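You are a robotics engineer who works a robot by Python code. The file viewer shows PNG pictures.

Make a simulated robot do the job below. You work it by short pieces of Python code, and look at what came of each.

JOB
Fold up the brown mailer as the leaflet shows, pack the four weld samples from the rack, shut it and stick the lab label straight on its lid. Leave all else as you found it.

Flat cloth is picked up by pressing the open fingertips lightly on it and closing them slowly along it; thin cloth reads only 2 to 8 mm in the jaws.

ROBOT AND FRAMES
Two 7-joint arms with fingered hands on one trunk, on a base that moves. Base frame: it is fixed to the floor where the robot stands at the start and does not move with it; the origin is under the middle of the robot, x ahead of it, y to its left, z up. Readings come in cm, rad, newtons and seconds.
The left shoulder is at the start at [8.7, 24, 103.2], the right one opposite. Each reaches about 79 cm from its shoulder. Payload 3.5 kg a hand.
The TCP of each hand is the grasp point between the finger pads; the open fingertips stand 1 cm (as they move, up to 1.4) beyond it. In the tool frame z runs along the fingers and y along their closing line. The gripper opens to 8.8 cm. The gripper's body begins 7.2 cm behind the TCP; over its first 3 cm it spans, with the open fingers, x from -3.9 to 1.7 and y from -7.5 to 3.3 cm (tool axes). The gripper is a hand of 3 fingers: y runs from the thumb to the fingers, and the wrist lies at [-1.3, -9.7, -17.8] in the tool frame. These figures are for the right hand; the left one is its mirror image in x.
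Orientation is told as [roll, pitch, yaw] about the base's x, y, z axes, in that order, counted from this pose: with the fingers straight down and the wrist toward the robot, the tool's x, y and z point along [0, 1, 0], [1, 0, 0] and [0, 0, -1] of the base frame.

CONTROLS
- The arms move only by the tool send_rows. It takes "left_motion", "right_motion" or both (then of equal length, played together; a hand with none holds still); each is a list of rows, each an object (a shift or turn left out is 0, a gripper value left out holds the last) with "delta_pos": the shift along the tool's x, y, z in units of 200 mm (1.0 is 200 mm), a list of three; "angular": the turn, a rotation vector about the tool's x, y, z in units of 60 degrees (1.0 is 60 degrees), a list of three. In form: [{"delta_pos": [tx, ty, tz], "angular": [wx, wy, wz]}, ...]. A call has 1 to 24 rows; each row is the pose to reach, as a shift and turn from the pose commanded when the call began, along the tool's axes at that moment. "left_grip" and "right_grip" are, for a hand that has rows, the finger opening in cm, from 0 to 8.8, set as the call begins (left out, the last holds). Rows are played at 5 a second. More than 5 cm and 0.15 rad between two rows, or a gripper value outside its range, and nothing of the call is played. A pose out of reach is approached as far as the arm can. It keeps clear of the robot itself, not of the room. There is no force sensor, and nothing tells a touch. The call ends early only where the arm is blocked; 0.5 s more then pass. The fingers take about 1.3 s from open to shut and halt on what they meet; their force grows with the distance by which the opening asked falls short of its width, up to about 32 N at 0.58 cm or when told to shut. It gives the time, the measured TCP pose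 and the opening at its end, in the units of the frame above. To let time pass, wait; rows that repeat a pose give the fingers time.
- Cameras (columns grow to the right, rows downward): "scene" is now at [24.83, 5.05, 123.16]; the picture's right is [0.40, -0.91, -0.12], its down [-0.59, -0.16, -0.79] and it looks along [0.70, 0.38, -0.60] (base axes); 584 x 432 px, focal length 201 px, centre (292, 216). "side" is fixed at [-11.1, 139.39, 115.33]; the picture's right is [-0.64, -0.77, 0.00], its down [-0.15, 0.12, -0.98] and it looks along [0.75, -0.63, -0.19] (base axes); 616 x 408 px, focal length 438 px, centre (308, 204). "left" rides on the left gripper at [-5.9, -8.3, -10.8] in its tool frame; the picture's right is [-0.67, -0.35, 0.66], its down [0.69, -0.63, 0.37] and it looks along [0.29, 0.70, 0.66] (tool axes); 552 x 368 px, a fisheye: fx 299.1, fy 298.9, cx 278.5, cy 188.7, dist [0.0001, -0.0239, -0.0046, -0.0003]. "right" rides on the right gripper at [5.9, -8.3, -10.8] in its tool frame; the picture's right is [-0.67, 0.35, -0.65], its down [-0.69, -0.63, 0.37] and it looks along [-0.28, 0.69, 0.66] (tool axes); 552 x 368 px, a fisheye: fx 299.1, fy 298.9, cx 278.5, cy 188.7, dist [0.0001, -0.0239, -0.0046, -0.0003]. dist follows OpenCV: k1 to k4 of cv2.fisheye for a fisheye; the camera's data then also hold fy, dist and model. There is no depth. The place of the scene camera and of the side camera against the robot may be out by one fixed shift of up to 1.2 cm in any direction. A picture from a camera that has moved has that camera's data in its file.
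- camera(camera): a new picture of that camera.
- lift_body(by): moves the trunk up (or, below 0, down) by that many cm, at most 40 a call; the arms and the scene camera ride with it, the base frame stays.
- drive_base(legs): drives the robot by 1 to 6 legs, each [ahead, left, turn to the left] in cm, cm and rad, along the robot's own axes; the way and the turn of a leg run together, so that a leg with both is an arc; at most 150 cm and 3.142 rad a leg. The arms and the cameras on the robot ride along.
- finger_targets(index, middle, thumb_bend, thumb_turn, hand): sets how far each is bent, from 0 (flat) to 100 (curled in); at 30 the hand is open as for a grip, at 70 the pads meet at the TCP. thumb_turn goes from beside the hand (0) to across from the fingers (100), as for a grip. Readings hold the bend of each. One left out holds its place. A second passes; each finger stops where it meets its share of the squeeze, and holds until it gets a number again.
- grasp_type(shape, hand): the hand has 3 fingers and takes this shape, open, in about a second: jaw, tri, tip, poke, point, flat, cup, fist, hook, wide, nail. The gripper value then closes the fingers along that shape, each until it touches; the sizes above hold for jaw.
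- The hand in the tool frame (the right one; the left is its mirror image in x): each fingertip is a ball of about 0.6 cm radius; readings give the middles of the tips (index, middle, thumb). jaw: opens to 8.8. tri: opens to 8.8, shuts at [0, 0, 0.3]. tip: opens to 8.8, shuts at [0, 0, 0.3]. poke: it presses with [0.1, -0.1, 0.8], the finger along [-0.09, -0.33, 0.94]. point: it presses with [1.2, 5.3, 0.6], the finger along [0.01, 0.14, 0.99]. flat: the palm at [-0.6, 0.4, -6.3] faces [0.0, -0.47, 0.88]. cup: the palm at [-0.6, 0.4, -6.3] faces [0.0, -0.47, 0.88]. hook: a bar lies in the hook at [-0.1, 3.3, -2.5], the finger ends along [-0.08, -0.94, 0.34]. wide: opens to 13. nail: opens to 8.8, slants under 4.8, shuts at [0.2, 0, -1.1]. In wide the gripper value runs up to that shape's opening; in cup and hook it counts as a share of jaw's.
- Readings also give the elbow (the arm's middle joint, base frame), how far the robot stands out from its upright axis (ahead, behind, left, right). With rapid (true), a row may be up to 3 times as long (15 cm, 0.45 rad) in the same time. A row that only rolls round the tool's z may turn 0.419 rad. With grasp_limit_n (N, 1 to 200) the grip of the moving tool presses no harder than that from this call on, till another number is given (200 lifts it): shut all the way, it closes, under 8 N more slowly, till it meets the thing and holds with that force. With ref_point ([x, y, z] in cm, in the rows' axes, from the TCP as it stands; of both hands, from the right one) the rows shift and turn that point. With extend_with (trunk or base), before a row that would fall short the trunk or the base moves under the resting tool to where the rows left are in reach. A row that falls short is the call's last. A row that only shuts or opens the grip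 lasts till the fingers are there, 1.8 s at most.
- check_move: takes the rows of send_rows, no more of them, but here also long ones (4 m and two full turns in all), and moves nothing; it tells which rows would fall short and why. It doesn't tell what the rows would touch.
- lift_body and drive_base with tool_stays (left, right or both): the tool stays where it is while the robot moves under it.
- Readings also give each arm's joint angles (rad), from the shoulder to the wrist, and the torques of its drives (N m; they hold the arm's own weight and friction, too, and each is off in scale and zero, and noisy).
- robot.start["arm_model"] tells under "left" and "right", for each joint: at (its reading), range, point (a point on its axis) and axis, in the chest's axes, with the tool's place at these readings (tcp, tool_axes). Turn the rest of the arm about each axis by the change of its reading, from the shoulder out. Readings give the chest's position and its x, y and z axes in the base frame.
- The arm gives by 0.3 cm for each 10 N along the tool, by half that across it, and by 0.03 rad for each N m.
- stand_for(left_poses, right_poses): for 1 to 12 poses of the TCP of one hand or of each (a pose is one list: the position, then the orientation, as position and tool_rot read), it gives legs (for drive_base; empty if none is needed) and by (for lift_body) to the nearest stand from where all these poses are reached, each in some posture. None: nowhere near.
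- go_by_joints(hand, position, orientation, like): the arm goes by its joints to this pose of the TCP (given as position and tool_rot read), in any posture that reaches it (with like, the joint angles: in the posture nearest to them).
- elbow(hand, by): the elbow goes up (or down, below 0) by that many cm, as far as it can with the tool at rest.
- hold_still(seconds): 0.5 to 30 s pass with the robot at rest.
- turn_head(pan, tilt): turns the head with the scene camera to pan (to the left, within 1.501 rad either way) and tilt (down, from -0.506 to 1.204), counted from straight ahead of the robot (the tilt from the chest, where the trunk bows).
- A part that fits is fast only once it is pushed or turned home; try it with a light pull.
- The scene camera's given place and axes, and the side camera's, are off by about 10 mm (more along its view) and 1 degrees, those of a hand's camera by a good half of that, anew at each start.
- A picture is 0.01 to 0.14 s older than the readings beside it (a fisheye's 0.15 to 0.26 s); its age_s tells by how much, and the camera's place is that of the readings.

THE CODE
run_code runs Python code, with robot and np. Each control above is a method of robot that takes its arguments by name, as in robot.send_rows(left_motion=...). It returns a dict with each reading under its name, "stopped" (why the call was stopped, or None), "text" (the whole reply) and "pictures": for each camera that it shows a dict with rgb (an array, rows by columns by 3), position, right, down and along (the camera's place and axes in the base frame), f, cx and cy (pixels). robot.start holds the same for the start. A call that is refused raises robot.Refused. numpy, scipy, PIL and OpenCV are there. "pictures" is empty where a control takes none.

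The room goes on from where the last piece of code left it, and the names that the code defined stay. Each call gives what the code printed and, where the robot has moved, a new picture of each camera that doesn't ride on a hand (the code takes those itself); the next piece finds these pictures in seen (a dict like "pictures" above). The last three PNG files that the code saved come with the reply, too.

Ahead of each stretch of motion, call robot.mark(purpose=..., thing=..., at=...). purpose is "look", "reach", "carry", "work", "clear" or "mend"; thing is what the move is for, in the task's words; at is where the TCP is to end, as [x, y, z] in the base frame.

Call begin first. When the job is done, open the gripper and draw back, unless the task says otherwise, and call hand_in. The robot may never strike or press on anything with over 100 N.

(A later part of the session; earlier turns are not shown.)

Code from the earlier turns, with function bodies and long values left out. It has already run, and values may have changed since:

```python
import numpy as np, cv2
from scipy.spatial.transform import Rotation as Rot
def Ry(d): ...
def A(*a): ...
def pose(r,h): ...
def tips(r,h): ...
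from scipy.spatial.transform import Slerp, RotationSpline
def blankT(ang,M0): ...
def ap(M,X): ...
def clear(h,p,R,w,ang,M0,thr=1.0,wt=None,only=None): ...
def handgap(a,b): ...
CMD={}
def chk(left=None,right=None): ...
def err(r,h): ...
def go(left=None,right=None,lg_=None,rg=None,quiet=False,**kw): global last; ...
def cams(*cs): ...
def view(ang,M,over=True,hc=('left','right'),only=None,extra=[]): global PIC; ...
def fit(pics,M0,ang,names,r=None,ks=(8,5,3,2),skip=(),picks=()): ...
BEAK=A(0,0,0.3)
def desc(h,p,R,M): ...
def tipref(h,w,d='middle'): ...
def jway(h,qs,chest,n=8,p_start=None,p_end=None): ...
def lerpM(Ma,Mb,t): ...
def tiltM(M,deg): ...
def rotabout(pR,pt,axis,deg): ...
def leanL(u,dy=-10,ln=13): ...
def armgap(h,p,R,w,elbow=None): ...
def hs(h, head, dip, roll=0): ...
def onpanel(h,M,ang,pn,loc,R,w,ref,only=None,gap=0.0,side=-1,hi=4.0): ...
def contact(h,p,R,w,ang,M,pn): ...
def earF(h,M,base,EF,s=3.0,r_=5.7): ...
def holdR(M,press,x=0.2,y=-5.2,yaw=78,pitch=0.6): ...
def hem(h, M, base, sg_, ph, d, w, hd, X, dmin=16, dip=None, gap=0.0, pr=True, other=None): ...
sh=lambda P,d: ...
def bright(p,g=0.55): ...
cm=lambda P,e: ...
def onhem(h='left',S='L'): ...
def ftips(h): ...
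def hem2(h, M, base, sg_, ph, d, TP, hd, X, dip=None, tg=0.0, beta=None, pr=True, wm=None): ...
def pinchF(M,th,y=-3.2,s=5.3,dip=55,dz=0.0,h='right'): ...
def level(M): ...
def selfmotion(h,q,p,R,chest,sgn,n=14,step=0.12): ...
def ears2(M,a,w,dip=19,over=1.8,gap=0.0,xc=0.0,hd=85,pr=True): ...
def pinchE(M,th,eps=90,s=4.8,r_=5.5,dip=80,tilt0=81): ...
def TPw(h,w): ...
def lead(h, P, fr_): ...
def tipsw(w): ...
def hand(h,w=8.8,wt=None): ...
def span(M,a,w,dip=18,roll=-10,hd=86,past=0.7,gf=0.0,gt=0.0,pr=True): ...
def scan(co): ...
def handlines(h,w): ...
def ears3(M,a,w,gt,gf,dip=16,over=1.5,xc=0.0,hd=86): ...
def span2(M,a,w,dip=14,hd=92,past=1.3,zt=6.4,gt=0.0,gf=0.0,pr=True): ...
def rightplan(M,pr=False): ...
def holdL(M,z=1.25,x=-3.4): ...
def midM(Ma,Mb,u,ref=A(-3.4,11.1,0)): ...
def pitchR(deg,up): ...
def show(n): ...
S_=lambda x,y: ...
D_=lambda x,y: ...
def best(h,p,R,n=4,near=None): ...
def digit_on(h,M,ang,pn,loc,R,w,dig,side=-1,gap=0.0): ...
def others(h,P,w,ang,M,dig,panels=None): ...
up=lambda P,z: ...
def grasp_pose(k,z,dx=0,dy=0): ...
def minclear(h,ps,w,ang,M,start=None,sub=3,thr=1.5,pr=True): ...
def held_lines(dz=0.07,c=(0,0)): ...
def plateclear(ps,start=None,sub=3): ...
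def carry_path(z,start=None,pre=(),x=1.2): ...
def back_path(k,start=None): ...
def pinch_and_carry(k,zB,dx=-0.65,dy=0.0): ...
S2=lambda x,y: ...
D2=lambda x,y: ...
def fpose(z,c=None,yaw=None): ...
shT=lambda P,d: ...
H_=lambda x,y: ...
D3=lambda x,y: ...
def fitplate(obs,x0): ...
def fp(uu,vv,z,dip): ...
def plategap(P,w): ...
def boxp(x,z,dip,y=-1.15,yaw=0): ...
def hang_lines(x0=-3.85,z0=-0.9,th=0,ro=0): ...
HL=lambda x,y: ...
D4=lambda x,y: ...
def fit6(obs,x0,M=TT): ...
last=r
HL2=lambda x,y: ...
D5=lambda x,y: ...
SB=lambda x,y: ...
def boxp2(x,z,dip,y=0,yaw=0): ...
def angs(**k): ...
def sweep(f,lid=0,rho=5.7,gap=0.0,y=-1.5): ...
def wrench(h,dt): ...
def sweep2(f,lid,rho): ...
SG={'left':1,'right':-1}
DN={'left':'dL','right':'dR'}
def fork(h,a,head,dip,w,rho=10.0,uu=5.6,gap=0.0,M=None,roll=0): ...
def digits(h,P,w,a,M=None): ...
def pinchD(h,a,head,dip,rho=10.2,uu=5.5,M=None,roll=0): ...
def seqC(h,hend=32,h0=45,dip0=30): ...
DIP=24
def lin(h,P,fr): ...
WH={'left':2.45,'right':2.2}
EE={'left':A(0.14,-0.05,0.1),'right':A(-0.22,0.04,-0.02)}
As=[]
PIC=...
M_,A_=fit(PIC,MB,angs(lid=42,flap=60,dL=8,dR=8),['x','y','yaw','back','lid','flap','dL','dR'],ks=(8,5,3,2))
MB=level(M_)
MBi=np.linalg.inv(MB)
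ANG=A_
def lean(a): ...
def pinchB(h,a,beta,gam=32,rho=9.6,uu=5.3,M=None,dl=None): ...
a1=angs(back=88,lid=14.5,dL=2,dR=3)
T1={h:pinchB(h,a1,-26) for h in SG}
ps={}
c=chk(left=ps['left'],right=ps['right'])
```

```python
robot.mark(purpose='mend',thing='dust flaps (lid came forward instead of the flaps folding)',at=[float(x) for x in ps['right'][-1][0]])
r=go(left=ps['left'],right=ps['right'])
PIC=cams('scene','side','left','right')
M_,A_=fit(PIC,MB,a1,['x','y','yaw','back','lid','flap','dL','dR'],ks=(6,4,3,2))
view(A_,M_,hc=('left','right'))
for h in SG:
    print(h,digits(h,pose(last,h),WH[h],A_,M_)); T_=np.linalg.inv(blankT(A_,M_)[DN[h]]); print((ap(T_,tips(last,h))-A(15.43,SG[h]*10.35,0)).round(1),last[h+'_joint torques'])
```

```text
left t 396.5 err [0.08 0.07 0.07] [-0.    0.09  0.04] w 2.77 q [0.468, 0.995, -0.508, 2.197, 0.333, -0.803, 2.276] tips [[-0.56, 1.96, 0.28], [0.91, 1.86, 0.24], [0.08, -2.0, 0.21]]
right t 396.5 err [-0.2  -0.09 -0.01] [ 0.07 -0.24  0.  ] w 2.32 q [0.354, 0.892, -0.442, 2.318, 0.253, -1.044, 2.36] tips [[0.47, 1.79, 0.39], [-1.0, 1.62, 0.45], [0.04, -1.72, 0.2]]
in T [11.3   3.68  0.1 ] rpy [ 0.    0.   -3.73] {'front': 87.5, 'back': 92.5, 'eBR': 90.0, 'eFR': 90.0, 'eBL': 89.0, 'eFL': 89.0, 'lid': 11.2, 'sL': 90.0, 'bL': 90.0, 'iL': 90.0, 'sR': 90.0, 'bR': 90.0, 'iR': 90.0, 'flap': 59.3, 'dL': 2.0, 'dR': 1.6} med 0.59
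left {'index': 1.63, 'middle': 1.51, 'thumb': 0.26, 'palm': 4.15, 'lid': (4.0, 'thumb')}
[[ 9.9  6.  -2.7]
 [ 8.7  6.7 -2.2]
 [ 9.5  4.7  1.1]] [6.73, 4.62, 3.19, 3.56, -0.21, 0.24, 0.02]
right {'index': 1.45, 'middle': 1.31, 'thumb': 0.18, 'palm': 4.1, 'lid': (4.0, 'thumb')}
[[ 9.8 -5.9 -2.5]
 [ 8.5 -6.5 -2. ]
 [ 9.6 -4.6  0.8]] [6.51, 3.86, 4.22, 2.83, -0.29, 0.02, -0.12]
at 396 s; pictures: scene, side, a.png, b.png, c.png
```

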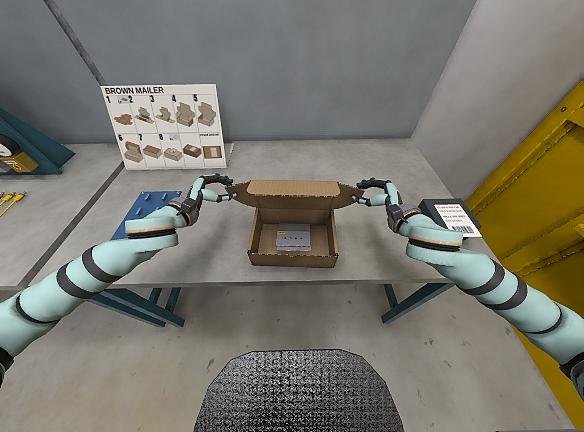

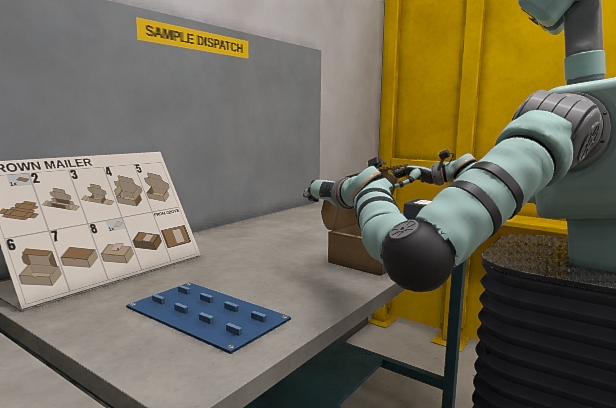

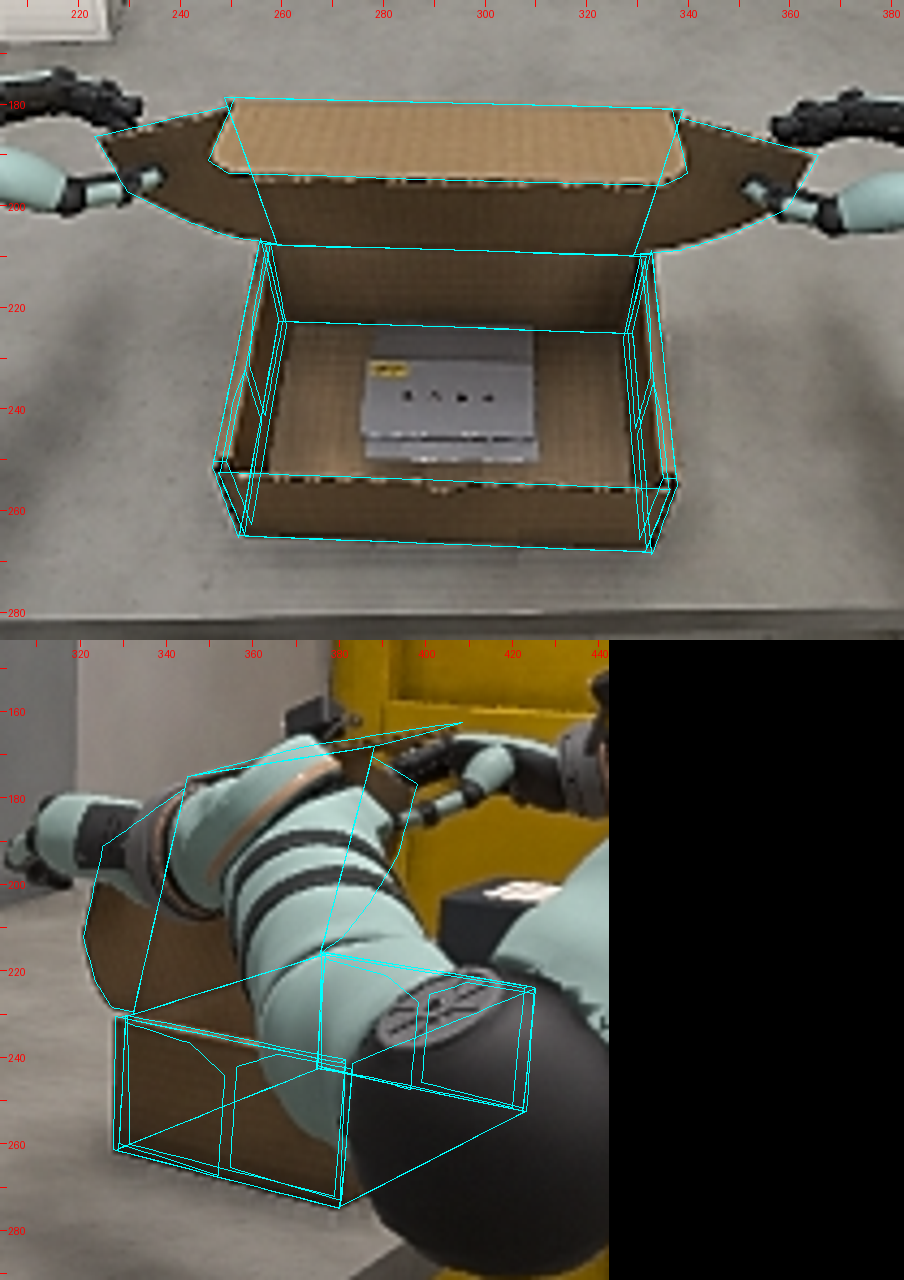

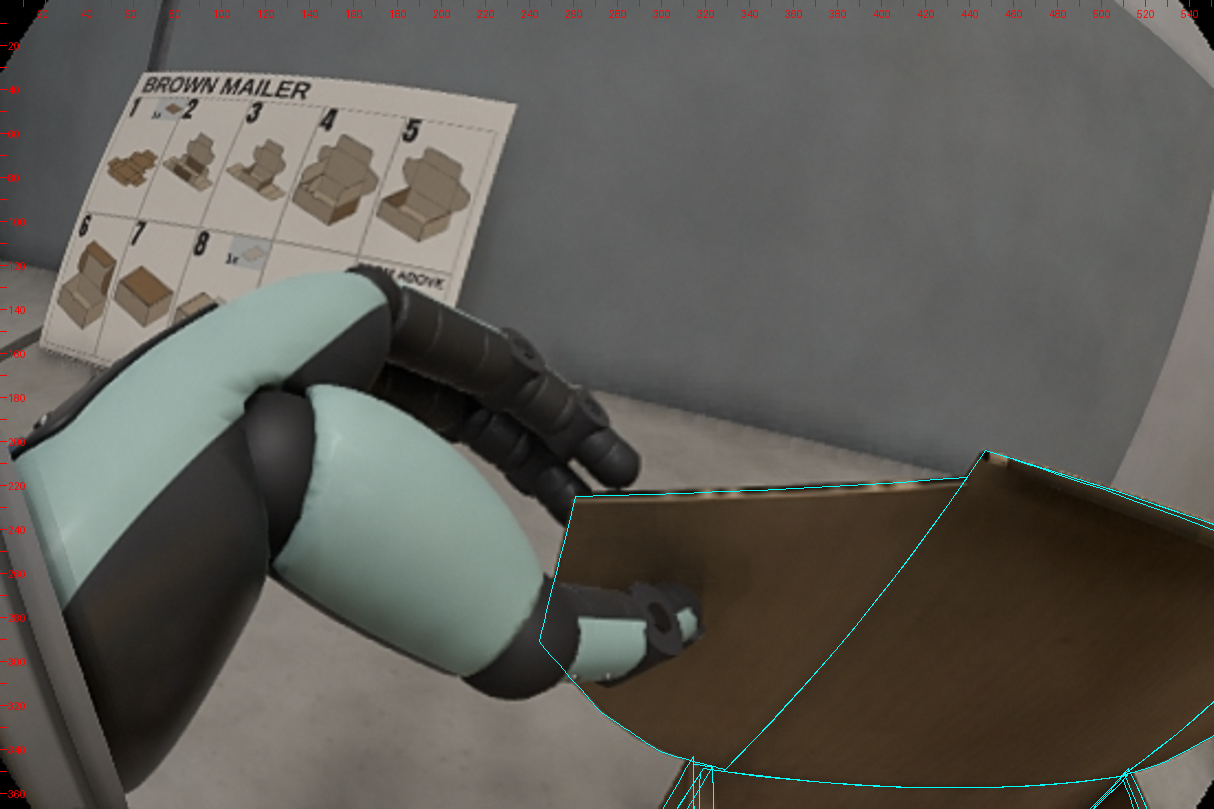

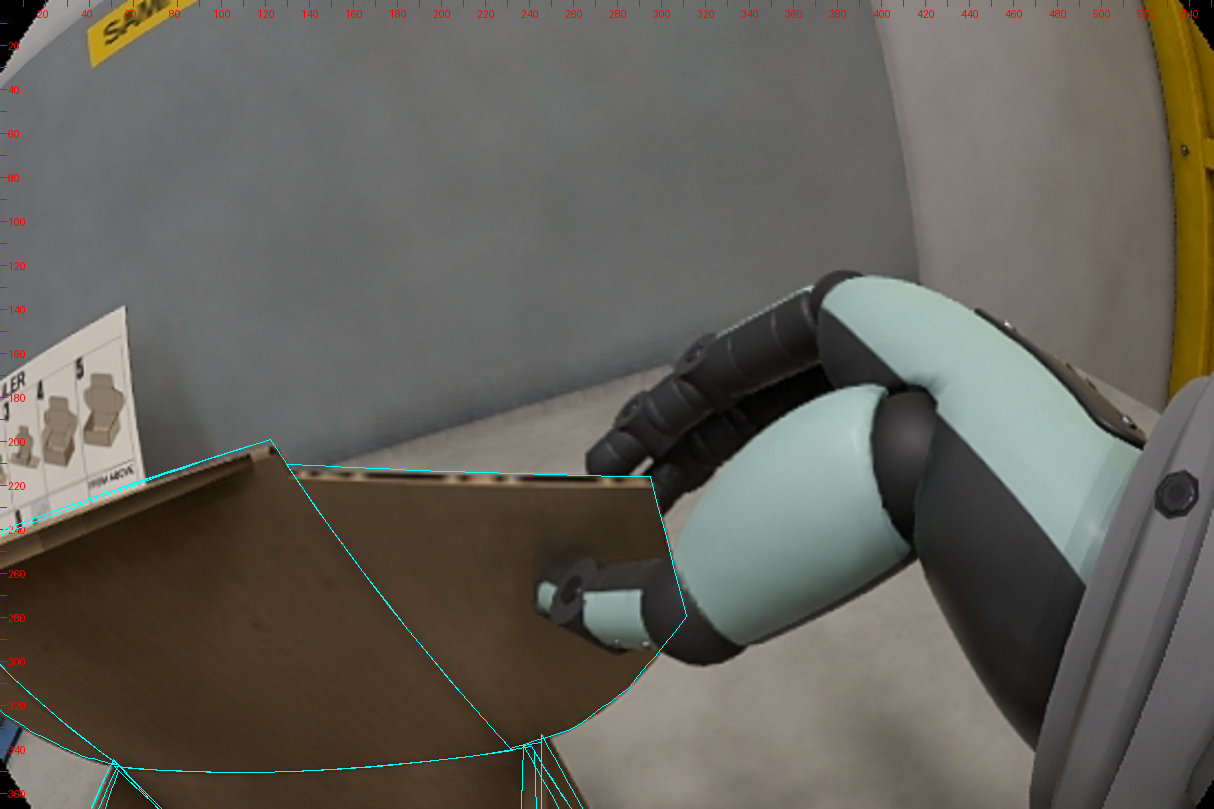

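```python
MB=level(M_); ML=MB; MBi=np.linalg.inv(MB); ANG=A_
EE={'left':A(0.1,0.03,0.08),'right':A(-0.22,-0.03,-0.01)}
T1={h:cm(pinchB(h,ANG,-26,uu=5.0),EE[h]) for h in SG}
print({h:(MB[:3,:3].T@(T1[h][0]-CMD[h][0])).round(2) for h in SG})
robot.mark(purpose='reach',thing='dust flaps of the mailer',at=[float(x) for x in T1['right'][0]])
r=go(left=[T1['left']],right=[T1['right']])
r=go(left=[T1['left']],right=[T1['right']],lg_=0,rg=0,grasp_limit_n=24)
PIC=cams('scene','side','left','right'); print(ftips('left'),ftips('right'))
M_,A_=fit(PIC,MB,angs(dL=8,dR=8),['x','y','yaw','back','lid','flap','dL','dR'],ks=(6,4,3,2))
view(A_,M_,hc=('left','right'))
for h in SG:
    T_=np.linalg.inv(blankT(A_,M_)[DN[h]]); print((ap(T_,tips(last,h))-A(15.43,SG[h]*10.35,0)).round(1),last[h+'_bend'])
```

```text
{'left': array([-0.79, -0.41, -0.03]), 'right': array([-0.71,  0.34, -0.03])}
left t 397.1 err [ 0.06 -0.02  0.15] [ 0.22 -0.02  0.17] w 2.77 q [0.436, 0.974, -0.497, 2.225, 0.29, -0.813, 2.276] tips [[-0.56, 1.96, 0.28], [0.91, 1.86, 0.24], [0.08, -2.0, 0.21]]
right t 397.1 err [-0.16  0.01  0.01] [-0.11 -0.07 -0.28] w 2.32 q [0.337, 0.89, -0.447, 2.335, 0.223, -1.025, 2.346] tips [[0.47, 1.79, 0.39], [-1.0, 1.62, 0.45], [0.04, -1.72, 0.2]]
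left t 399.2 err [ 0.08 -0.05  0.16] [ 0.05 -0.15 -0.11] w 0.14 q [0.438, 0.972, -0.499, 2.225, 0.29, -0.812, 2.276] tips [[-0.55, 0.17, 0.21], [1.2, 0.57, 0.27], [0.06, -0.75, 0.11]]
right t 399.2 err [-0.3   0.19 -0.07] [-0.16 -0.06 -0.35] w 0.12 q [0.34, 0.89, -0.449, 2.334, 0.225, -1.025, 2.346] tips [[0.48, 0.27, 0.21], [-1.09, 0.6, 0.23], [-0.09, -0.6, 0.08]]
[[-0.61  0.28  0.17]
 [ 1.15  0.73  0.28]
 [ 0.01 -0.6   0.09]] [[ 0.48 -0.01  0.22]
 [-1.02  0.39  0.13]
 [-0.11 -0.81  0.01]]
in T [11.34  3.61  0.1 ] rpy [ 0.   0.  -3.8] {'front': 87.5, 'back': 91.0, 'eBR': 90.0, 'eFR': 90.0, 'eBL': 89.0, 'eFL': 89.0, 'lid': 12.5, 'sL': 90.0, 'bL': 90.0, 'iL': 90.0, 'sR': 90.0, 'bR': 90.0, 'iR': 90.0, 'flap': 58.3, 'dL': 6.1, 'dR': 5.2} med 0.6
[[10.3  4.9 -0.3]
 [ 8.7  5.8 -0.3]
 [ 9.8  4.9  0.7]] [71.0, 70.0, 68.0, 100.0]
[[10.  -4.7 -0.3]
 [ 8.7 -5.5 -0.3]
 [ 9.6 -4.7  0.7]] [71.0, 70.0, 68.0, 100.0]
at 399 s; pictures: scene, side, a.png, b.png, c.png
```

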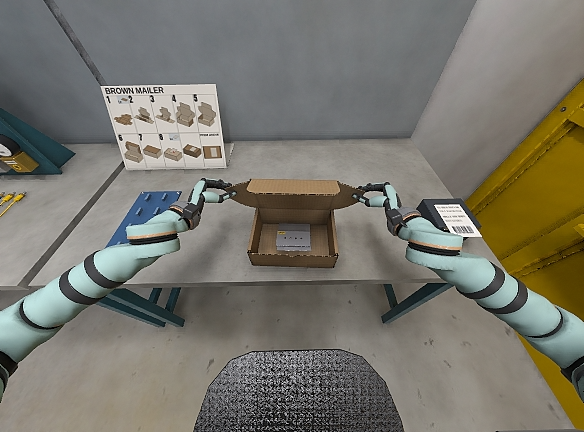

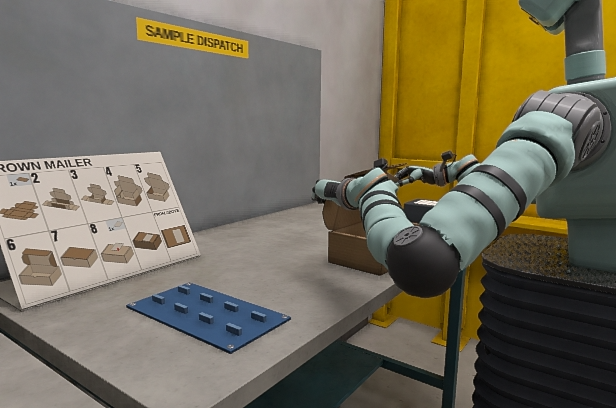

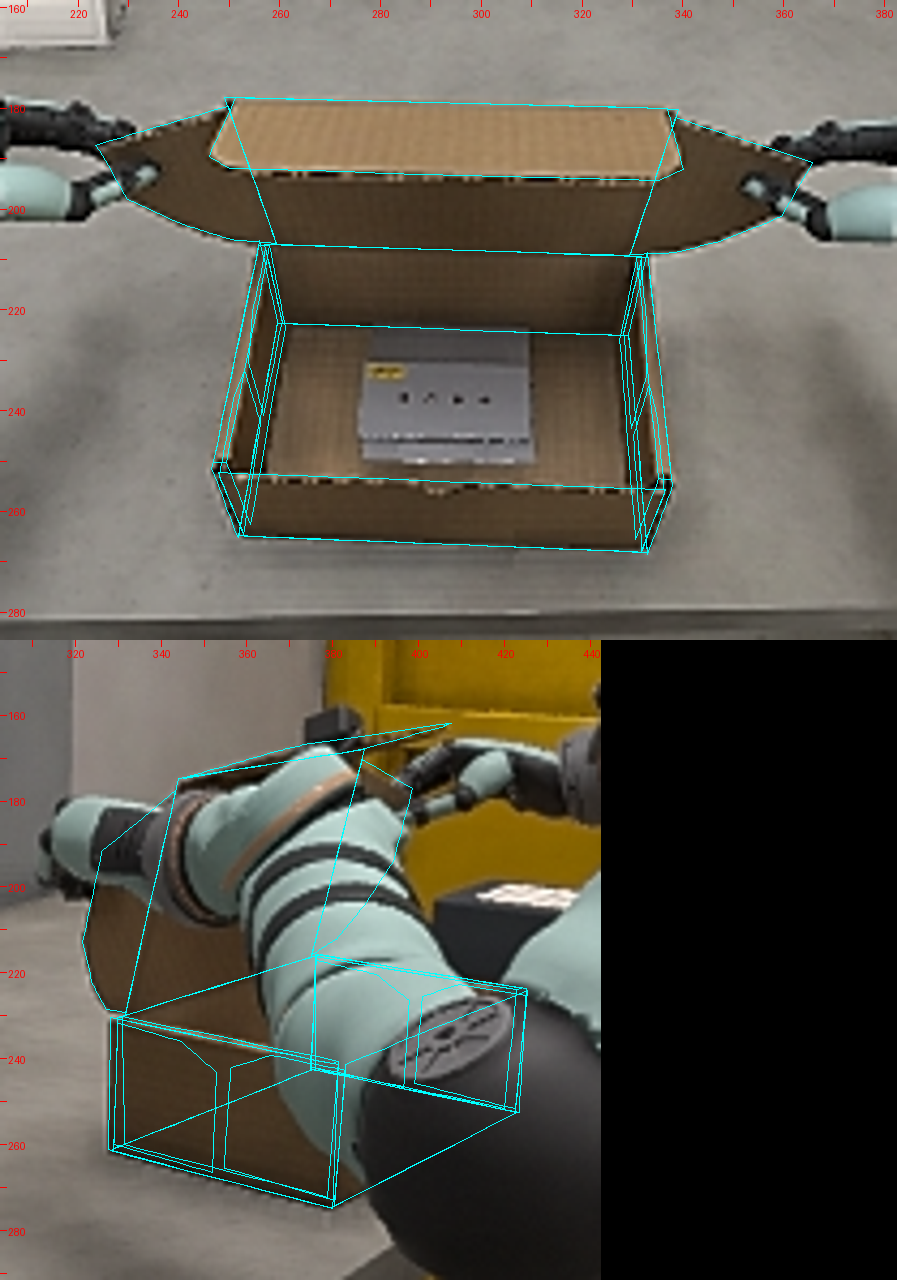

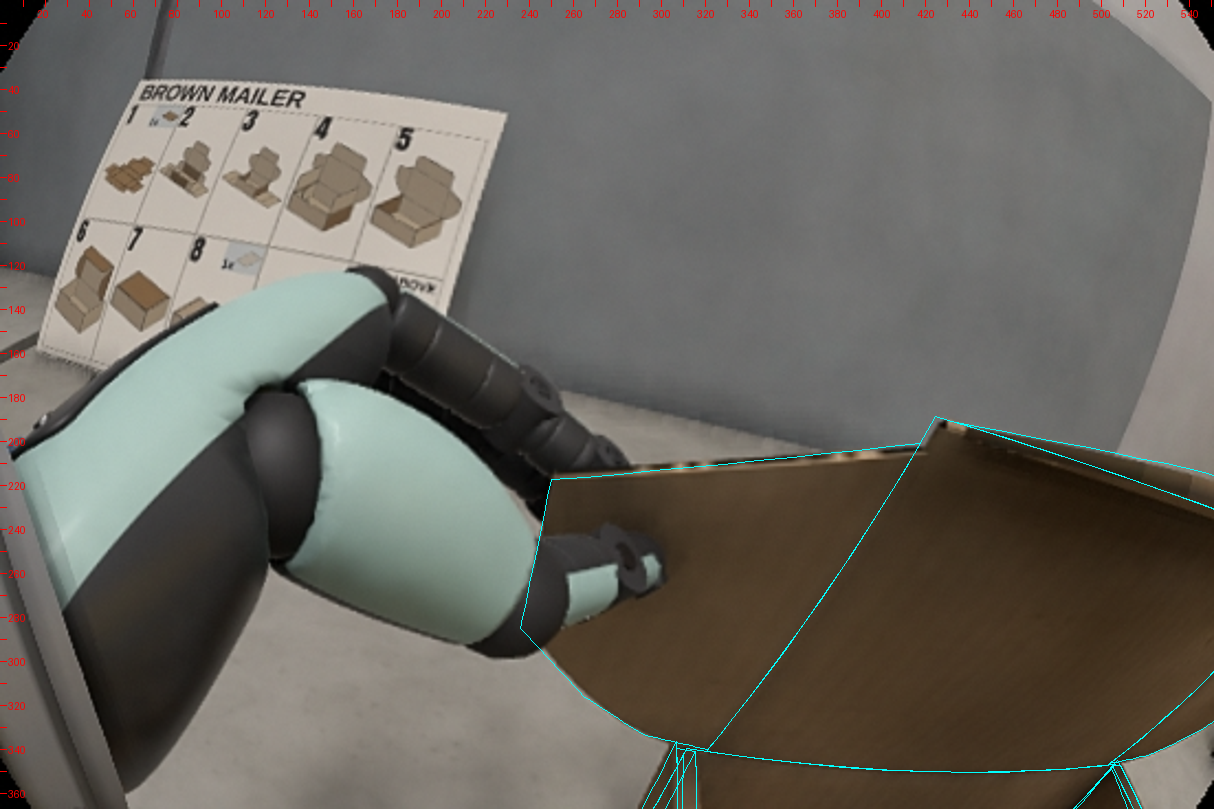

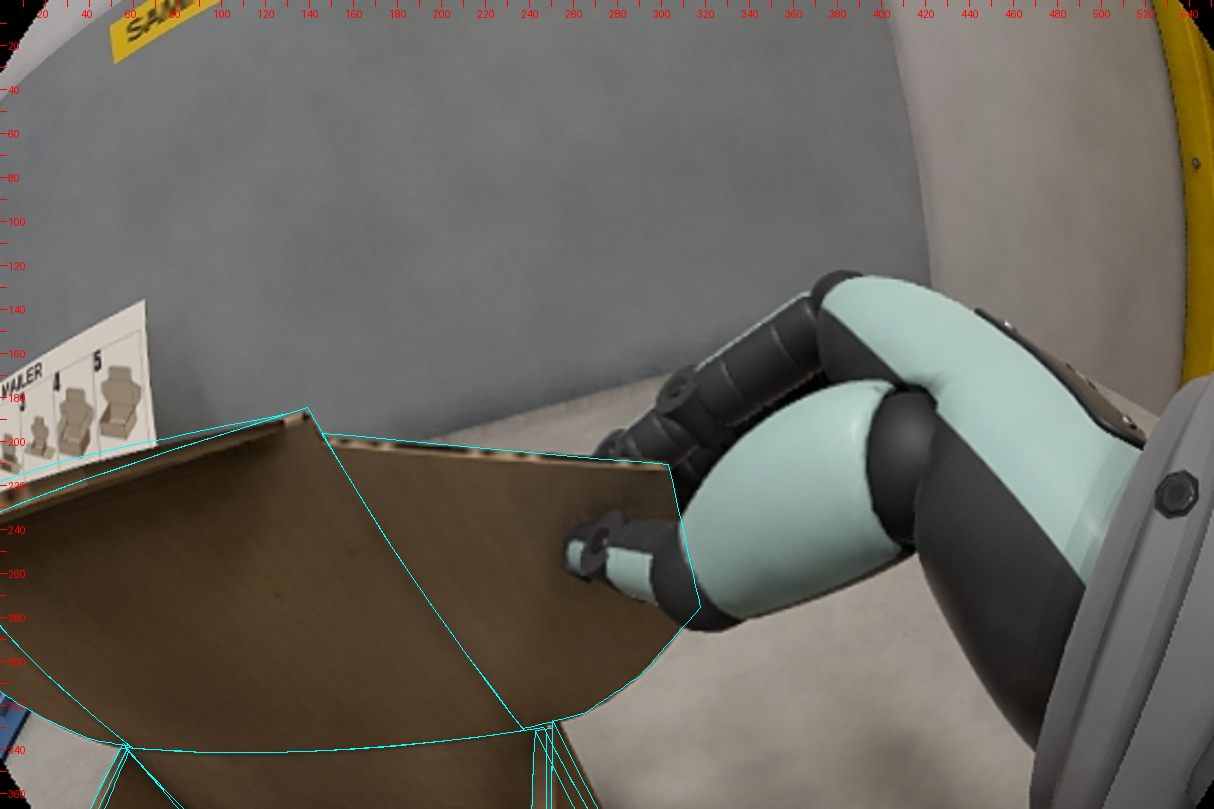

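```python
import inspect
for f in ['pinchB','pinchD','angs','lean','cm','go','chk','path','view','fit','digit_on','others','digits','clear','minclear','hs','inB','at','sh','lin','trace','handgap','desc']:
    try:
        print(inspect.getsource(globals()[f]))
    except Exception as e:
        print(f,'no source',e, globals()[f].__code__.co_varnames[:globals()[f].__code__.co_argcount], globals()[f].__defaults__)
PIC=cams('scene','side','left','right')
print(A_,M_)
print(ANG)
```

```text
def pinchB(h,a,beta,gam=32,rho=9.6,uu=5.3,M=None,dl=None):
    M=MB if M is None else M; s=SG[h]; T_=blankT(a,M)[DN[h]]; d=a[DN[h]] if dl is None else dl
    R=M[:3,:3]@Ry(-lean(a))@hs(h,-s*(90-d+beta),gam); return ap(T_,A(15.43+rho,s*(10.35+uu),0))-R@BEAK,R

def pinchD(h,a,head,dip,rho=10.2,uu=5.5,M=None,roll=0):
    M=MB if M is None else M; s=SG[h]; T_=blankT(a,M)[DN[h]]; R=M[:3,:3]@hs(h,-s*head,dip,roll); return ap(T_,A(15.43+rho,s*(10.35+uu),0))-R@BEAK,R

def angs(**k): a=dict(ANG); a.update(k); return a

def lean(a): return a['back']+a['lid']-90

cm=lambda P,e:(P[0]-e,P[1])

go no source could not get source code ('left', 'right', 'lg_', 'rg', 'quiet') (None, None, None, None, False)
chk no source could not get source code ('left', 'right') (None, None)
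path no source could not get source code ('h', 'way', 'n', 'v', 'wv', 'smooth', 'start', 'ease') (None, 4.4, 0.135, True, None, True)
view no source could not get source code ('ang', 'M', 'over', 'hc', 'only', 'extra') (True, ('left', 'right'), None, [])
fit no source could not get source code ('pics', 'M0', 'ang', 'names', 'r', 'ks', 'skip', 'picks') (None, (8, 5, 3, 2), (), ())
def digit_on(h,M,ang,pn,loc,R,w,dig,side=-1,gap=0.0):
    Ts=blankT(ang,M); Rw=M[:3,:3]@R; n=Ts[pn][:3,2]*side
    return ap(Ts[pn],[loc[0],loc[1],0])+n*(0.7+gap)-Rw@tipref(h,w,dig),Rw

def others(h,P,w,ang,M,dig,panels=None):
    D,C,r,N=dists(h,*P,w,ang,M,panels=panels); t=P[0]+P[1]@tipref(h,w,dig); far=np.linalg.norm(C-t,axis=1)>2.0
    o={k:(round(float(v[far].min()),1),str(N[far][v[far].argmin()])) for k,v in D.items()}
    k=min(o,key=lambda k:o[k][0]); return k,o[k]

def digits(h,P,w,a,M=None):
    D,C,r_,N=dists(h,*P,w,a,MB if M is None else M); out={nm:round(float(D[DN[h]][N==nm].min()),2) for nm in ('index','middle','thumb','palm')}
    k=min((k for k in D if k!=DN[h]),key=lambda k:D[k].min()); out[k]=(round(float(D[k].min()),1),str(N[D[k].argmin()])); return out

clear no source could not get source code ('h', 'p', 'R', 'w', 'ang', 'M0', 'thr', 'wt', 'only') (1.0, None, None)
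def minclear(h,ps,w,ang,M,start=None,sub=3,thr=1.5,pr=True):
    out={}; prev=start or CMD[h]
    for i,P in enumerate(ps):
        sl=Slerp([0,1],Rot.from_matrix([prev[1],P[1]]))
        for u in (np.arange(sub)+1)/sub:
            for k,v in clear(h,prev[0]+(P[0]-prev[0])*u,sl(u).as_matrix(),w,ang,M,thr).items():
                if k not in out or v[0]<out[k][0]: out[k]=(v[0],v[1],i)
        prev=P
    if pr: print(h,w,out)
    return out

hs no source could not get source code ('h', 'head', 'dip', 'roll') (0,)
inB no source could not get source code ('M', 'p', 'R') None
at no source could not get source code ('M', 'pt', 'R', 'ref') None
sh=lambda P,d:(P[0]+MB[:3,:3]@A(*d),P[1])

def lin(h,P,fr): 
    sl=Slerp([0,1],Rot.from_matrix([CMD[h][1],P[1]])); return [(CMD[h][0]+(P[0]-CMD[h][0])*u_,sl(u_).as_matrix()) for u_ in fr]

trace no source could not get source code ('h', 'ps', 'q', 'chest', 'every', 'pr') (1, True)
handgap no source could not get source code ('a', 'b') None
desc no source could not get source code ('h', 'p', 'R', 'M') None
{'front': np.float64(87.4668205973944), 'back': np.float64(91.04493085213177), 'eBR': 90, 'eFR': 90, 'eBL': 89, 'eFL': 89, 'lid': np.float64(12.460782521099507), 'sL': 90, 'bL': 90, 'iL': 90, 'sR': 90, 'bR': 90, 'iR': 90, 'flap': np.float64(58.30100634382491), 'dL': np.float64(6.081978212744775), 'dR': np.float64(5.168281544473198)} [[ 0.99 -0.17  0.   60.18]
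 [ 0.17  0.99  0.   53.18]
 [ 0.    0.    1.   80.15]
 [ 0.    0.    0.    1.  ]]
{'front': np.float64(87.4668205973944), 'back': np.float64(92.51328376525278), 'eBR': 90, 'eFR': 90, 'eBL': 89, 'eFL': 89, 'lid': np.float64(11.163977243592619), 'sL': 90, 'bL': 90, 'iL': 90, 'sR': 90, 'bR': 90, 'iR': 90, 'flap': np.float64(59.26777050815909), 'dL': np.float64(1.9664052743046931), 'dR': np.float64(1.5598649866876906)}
at 399 s; pictures: none, as the robot has not moved
```

```python
view(A_,M_)
print(last['text'][:1500])
for h in ('left','right'): print(h, desc(h,*CMD[h],MB)); print(np.round(ap(MBi,ftips(h)),2))
print(BEAK, SG, DN)
```

```text
clock: 399.2
left_position: [61.88, 69.27, 97.64]
left_tool_rot: [-1.127, -0.213, 0.669]
left_gripper_width: 0.14
left_shape: jaw
left_bend: [71.0, 70.0, 68.0, 100.0]
left_fingertips: [[-0.55, 0.17, 0.21], [1.2, 0.57, 0.27], [0.06, -0.75, 0.11]]
left_joint angles: [0.438, 0.972, -0.499, 2.225, 0.29, -0.812, 2.276]
left_joint torques: [5.44, 5.25, 3.75, 2.25, -0.43, -0.31, 0.08]
left_elbow: [20.09, 91.97, 97.54]
right_position: [67.14, 38.88, 97.5]
right_tool_rot: [1.122, -0.213, -0.328]
right_gripper_width: 0.12
right_shape: wide
right_bend: [71.0, 70.0, 68.0, 100.0]
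right_fingertips: [[0.48, 0.27, 0.21], [-1.09, 0.6, 0.23], [-0.09, -0.6, 0.08]]
right_joint angles: [0.34, 0.89, -0.449, 2.334, 0.225, -1.025, 2.346]
right_joint torques: [6.83, 4.67, 4.7, 2.01, -0.45, -0.46, -0.16]
right_elbow: [39.5, 1.41, 94.79]
left joints allow a turn about the tool's z of: [5.411, -1.047]
right joints allow a turn about the tool's z of: [0.873, -5.236]
trunk travel left (down, up): [-22.3, 23.2]
robot x, y, heading: [15.06, 42.22, 0.236]
stands out: [54.6, 25.9, 54.6, 53.3]
chest position: [16.43, 42.88, 114.54]
chest axes: [[0.9621, 0.2312, -0.1449], [-0.2336, 0.9723, 0.0001], [0.1409, 0.0338, 0.9894]]
head pan, tilt: [0.0, 0.75]
left ('head -56 dip 25 y', array([0.86, 0.47, 0.21]), 'wr', array([-0., 29., 22.]))
[[-68.84 -41.89 -79.98]
 [-67.03 -41.74 -79.87]
 [-68.38 -42.86 -80.06]]
right ('head 56 dip 25 y', array([ 0.86, -0.46,  0.21]), 'wr', array([ -3., -21.,  22.]))
[[-67.81 -42.36 -79.93]
 [-69.22 -41.71 -80.02]
 [-68.53 -43.05 -80.14]]
[0.  0.  0.3] {'left': 1, 'right': -1} {'left': 'dL', 'right': 'dR'}
at 399 s; pictures: scene, side, a.png, b.png, c.png
```

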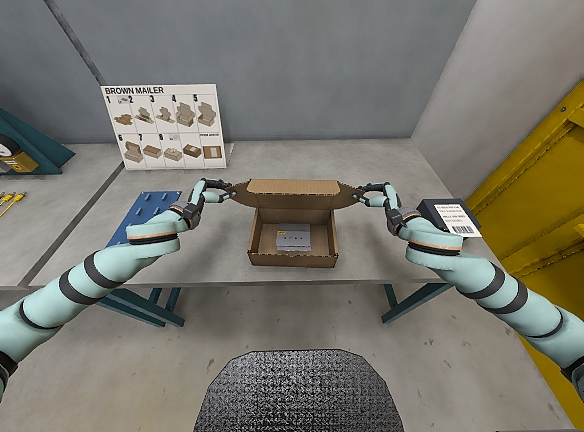

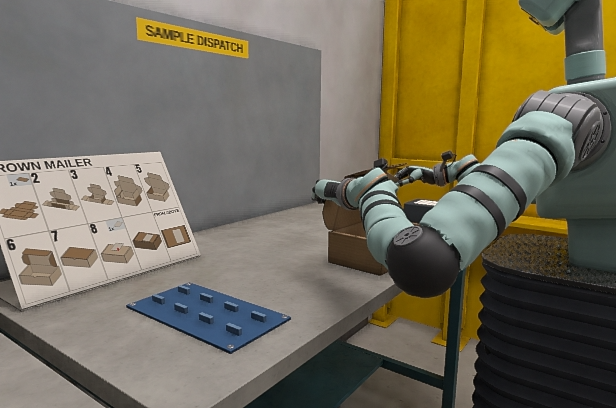

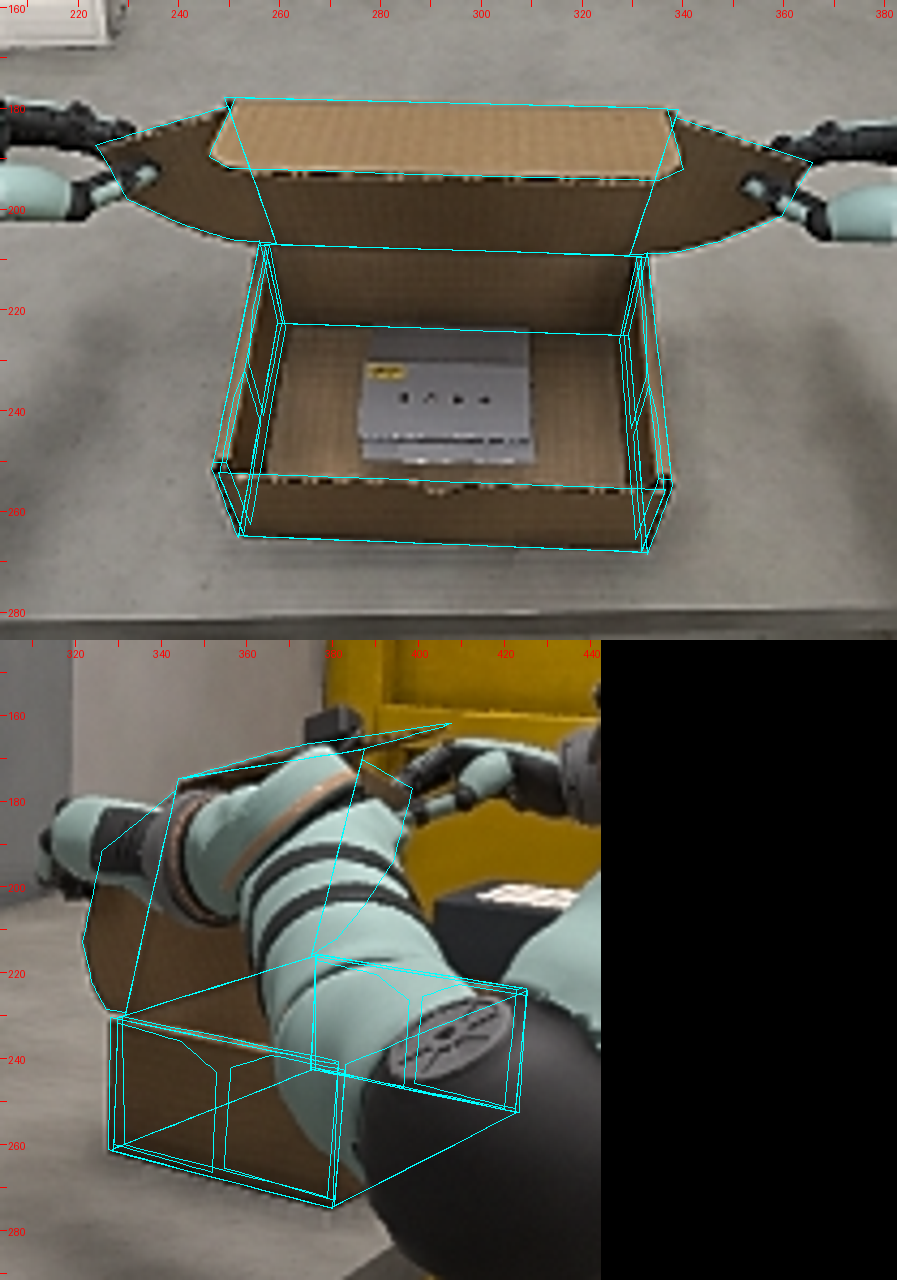

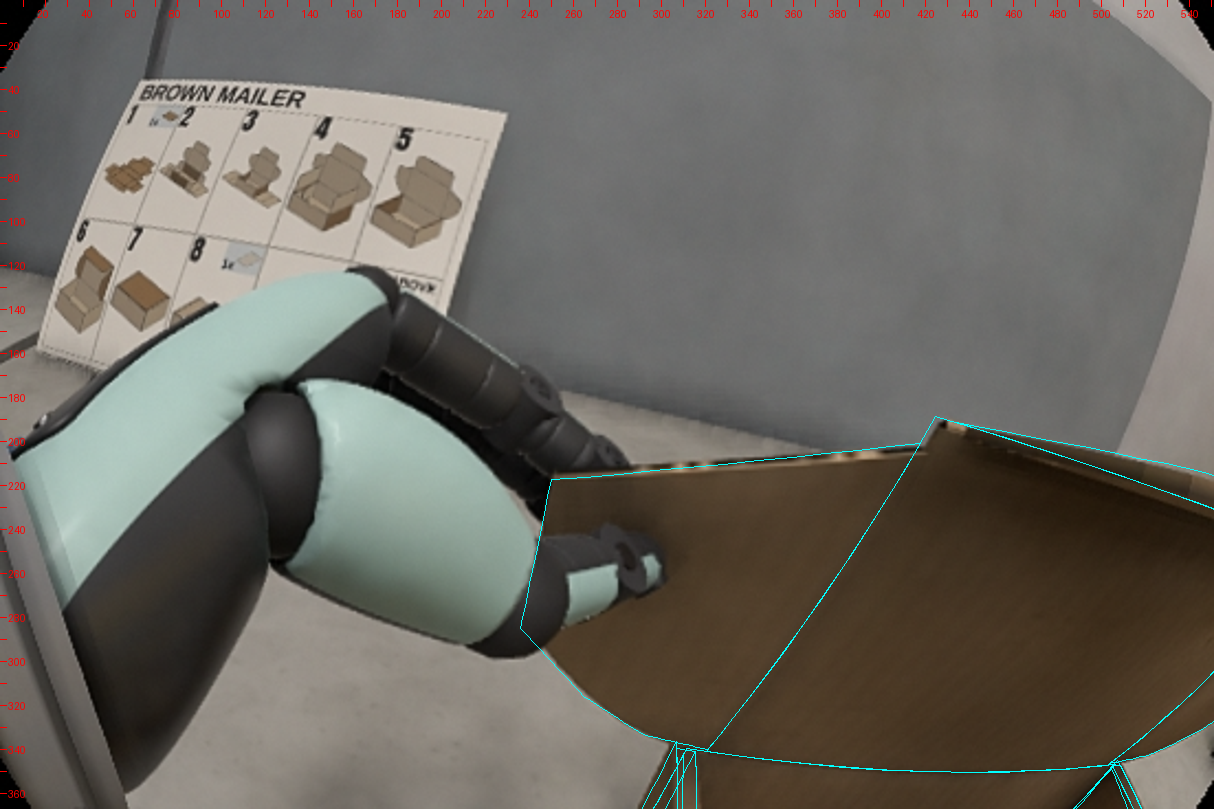

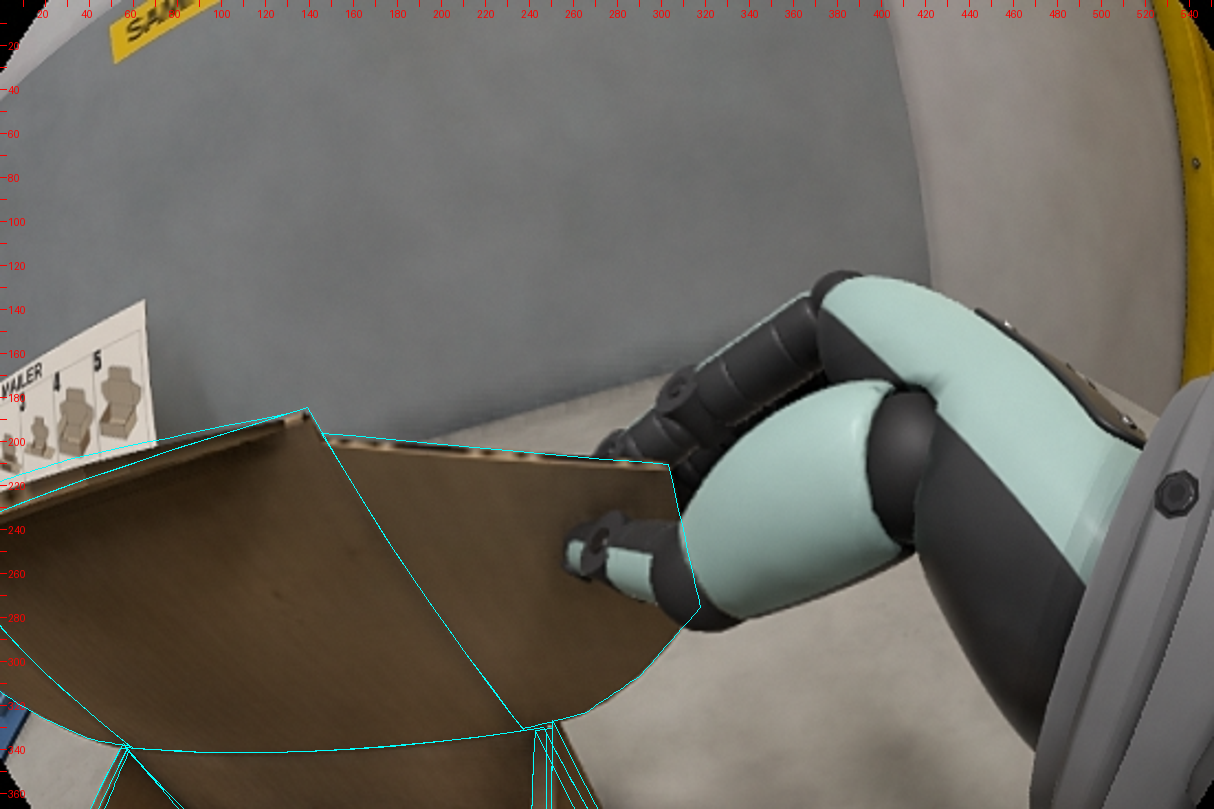

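```python
H2=('left','right')
def dustpose(h,d,head,ln,uu=4.95,rho=9.6):
    a=angs(dL=d,dR=d,back=91.0,lid=ln-1.0)
    return pinchB(h,a,head-(90-d),uu=uu,rho=rho),a
seq=[(8,60,13.3),(14,56,13.0),(20,52,12.7),(26,49,12.3),(32,46,12),(38,44,11.7),(44,42,11.5),(50,40.5,11.3),(56,39,11),(62,38,11),(68,37,11),(74,36,11),(80,35,11),(86,34,11),(92,33,11)]
for h in H2:
    print(h,'now',np.round(ap(MBi,CMD[h][0]),2))
    for d,hd,ln in seq:
        P,a=dustpose(h,d,hd,ln)
        print(d,hd,np.round(ap(MBi,cm(P,EE[h])[0]),2),digits(h,P,0.2,a))
PL=[cm(dustpose('left',*s)[0],EE['left']) for s in seq]; PR=[cm(dustpose('right',*s)[0],EE['right']) for s in seq]
c=chk(left=PL,right=PR); print(c['text'][:500])
print(handgap((*PL[-1],0.2),(*PR[-1],0.2)))
```

```text
left now [ 4.39 15.56 17.33]
8 60 [ 4.15 15.46 17.23] {'index': 0.07, 'middle': -0.2, 'thumb': 0.04, 'palm': 3.85, 'lid': (4.0, 'thumb')}
14 56 [ 3.69 15.35 17.13] {'index': 0.07, 'middle': -0.18, 'thumb': 0.05, 'palm': 3.85, 'lid': (4.0, 'thumb')}
20 52 [ 3.24 15.19 17.03] {'index': 0.07, 'middle': -0.16, 'thumb': 0.06, 'palm': 3.85, 'lid': (4.1, 'thumb')}
26 49 [ 2.82 14.98 16.96] {'index': 0.06, 'middle': -0.12, 'thumb': 0.07, 'palm': 3.86, 'lid': (4.1, 'thumb')}
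32 46 [ 2.42 14.72 16.88] {'index': 0.06, 'middle': -0.09, 'thumb': 0.08, 'palm': 3.87, 'lid': (4.1, 'thumb')}
38 44 [ 2.04 14.41 16.82] {'index': 0.05, 'middle': -0.05, 'thumb': 0.09, 'palm': 3.9, 'lid': (4.2, 'index')}
44 42 [ 1.69 14.07 16.76] {'index': 0.04, 'middle': -0.01, 'thumb': 0.1, 'palm': 3.93, 'lid': (4.1, 'index')}
50 40.5 [ 1.37 13.68 16.71] {'index': 0.02, 'middle': 0.02, 'thumb': 0.1, 'palm': 3.99, 'lid': (4.0, 'index')}
56 39 [ 1.1  13.27 16.68] {'index': -0.01, 'middle': 0.06, 'thumb': 0.1, 'palm': 4.06, 'lid': (4.0, 'index')}
62 38 [ 0.84 12.82 16.63] {'index': -0.04, 'middle': 0.09, 'thumb': 0.09, 'palm': 4.15, 'lid': (3.9, 'index')}
68 37 [ 0.62 12.34 16.58] {'index': -0.07, 'middle': 0.12, 'thumb': 0.07, 'palm': 4.26, 'lid': (3.9, 'index')}
74 36 [ 0.45 11.85 16.55] {'index': -0.11, 'middle': 0.14, 'thumb': 0.05, 'palm': 4.36, 'lid': (3.8, 'index')}
80 35 [ 0.33 11.34 16.53] {'index': -0.16, 'middle': 0.15, 'thumb': 0.03, 'palm': 4.47, 'lid': (3.8, 'index')}
86 34 [ 0.27 10.82 16.52] {'index': -0.21, 'middle': 0.16, 'thumb': -0.06, 'palm': 4.59, 'lid': (3.7, 'index')}
92 33 [ 0.26 10.3  16.51] {'index': -0.26, 'middle': 0.16, 'thumb': -0.23, 'palm': 4.72, 'lid': (3.7, 'index')}
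right now [  4.75 -15.58  17.42]
8 60 [  4.47 -15.48  17.32] {'index': 0.07, 'middle': -0.2, 'thumb': 0.04, 'palm': 3.85, 'lid': (4.0, 'thumb')}
14 56 [  4.01 -15.37  17.22] {'index': 0.07, 'middle': -0.18, 'thumb': 0.05, 'palm': 3.85, 'lid': (4.0, 'thumb')}
20 52 [  3.56 -15.21  17.12] {'index': 0.07, 'middle': -0.16, 'thumb': 0.06, 'palm': 3.85, 'lid': (4.1, 'thumb')}
26 49 [  3.15 -15.    17.05] {'index': 0.06, 'middle': -0.12, 'thumb': 0.07, 'palm': 3.86, 'lid': (4.1, 'thumb')}
32 46 [  2.74 -14.74  16.97] {'index': 0.06, 'middle': -0.09, 'thumb': 0.08, 'palm': 3.87, 'lid': (4.1, 'thumb')}
38 44 [  2.37 -14.44  16.91] {'index': 0.05, 'middle': -0.05, 'thumb': 0.09, 'palm': 3.9, 'lid': (4.2, 'index')}
44 42 [  2.01 -14.09  16.85] {'index': 0.04, 'middle': -0.01, 'thumb': 0.1, 'palm': 3.93, 'lid': (4.1, 'index')}
50 40.5 [  1.69 -13.7   16.8 ] {'index': 0.02, 'middle': 0.02, 'thumb': 0.1, 'palm': 3.99, 'lid': (4.0, 'index')}
56 39 [  1.43 -13.29  16.77] {'index': -0.01, 'middle': 0.06, 'thumb': 0.1, 'palm': 4.06, 'lid': (4.0, 'index')}
62 38 [  1.16 -12.84  16.72] {'index': -0.04, 'middle': 0.09, 'thumb': 0.09, 'palm': 4.15, 'lid': (3.9, 'index')}
68 37 [  0.95 -12.37  16.67] {'index': -0.07, 'middle': 0.12, 'thumb': 0.07, 'palm': 4.26, 'lid': (3.9, 'index')}
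74 36 [  0.78 -11.87  16.64] {'index': -0.11, 'middle': 0.14, 'thumb': 0.05, 'palm': 4.36, 'lid': (3.8, 'index')}
80 35 [  0.66 -11.36  16.62] {'index': -0.16, 'middle': 0.15, 'thumb': 0.03, 'palm': 4.47, 'lid': (3.8, 'index')}
86 34 [  0.6  -10.85  16.61] {'index': -0.21, 'middle': 0.16, 'thumb': -0.06, 'palm': 4.59, 'lid': (3.7, 'index')}
92 33 [  0.58 -10.32  16.6 ] {'index': -0.26, 'middle': 0.16, 'thumb': -0.23, 'palm': 4.72, 'lid': (3.7, 'index')}
every row is in reach
left fingertips at the last pose, as now bent (base frame): [[59.1, 63.5, 97.2], [58.8, 64.2, 95.6], [58.5, 62.8, 96.6]]
right fingertips at the last pose, as now bent (base frame): [[62.7, 43.4, 97.1], [62.5, 42.5, 95.8], [61.9, 43.6, 96.5]]
every row is in reach
left fingertips at the last pose, as now bent (base frame): [[59.1, 63.5, 97.2], [58.8, 64.2, 95.6], [58.5, 62.8, 96.6]]
right fingertips at the last pose, as now bent (base frame): [[62.7, 43.4, 97.1], [62.5, 42.5, 95.8], [61.9, 43.6, 96.5]]
(9.3, 'cam', 'cam')
at 399 s; pictures: scene, side
```

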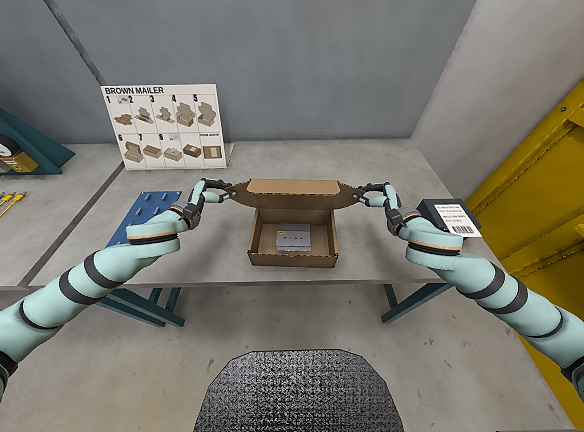

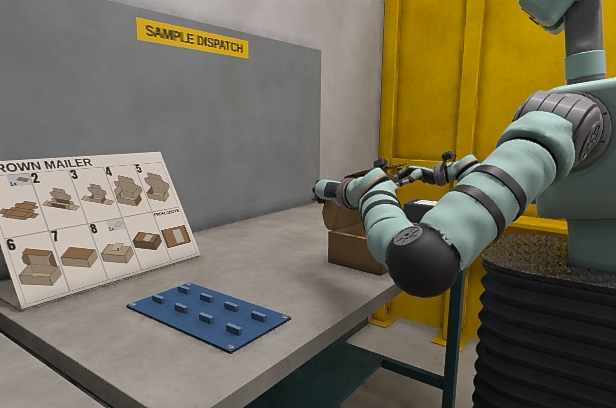

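```python
robot.mark(purpose='work',thing='dust flaps of the mailer',at=[float(v) for v in PR[-1][0]])
r=go(left=PL[:7],right=PR[:7],grasp_limit_n=24)
for h in H2: print(h,err(r,h), r[h+'_gripper_width'], r[h+'_fingertips'])
PIC=cams('scene','side','left','right')
a0=dict(A_); a0.update(dL=40,dR=40,lid=11)
M_,A_=fit(PIC,M_,a0,['x','y','yaw','back','lid','flap','dL','dR'],ks=(8,6,4,3,2))
view(A_,M_)
```

```text
left t 401.0 err [0.15 0.16 0.07] [0.32 0.16 0.14] w 0.14 q [0.33, 0.604, -0.501, 2.374, 0.11, -1.398, 2.457] tips [[-0.3, 0.3, 0.21], [1.19, 0.42, 0.19], [0.15, -0.57, 0.1]]
right t 401.0 err [-0.17 -0.24 -0.01] [ 0.06  0.01 -0.43] w 0.13 q [0.267, 0.476, -0.527, 2.424, -0.021, -1.55, 2.485] tips [[0.53, 0.38, 0.25], [-0.99, 0.49, 0.19], [0.04, -0.64, 0.1]]
left (array([0.15, 0.16, 0.07]), array([0.32, 0.16, 0.14])) 0.14 [[-0.3, 0.3, 0.21], [1.19, 0.42, 0.19], [0.15, -0.57, 0.1]]
right (array([-0.17, -0.24, -0.01]), array([ 0.06,  0.01, -0.43])) 0.13 [[0.53, 0.38, 0.25], [-0.99, 0.49, 0.19], [0.04, -0.64, 0.1]]
in T [11.29  3.69  0.1 ] rpy [ 0.    0.   -3.45] {'front': 87.5, 'back': 91.9, 'eBR': 90.0, 'eFR': 90.0, 'eBL': 89.0, 'eFL': 89.0, 'lid': 10.4, 'sL': 90.0, 'bL': 90.0, 'iL': 90.0, 'sR': 90.0, 'bR': 90.0, 'iR': 90.0, 'flap': 58.9, 'dL': 41.7, 'dR': 41.5} med 0.65
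at 401 s; pictures: scene, side, a.png, b.png, c.png
```

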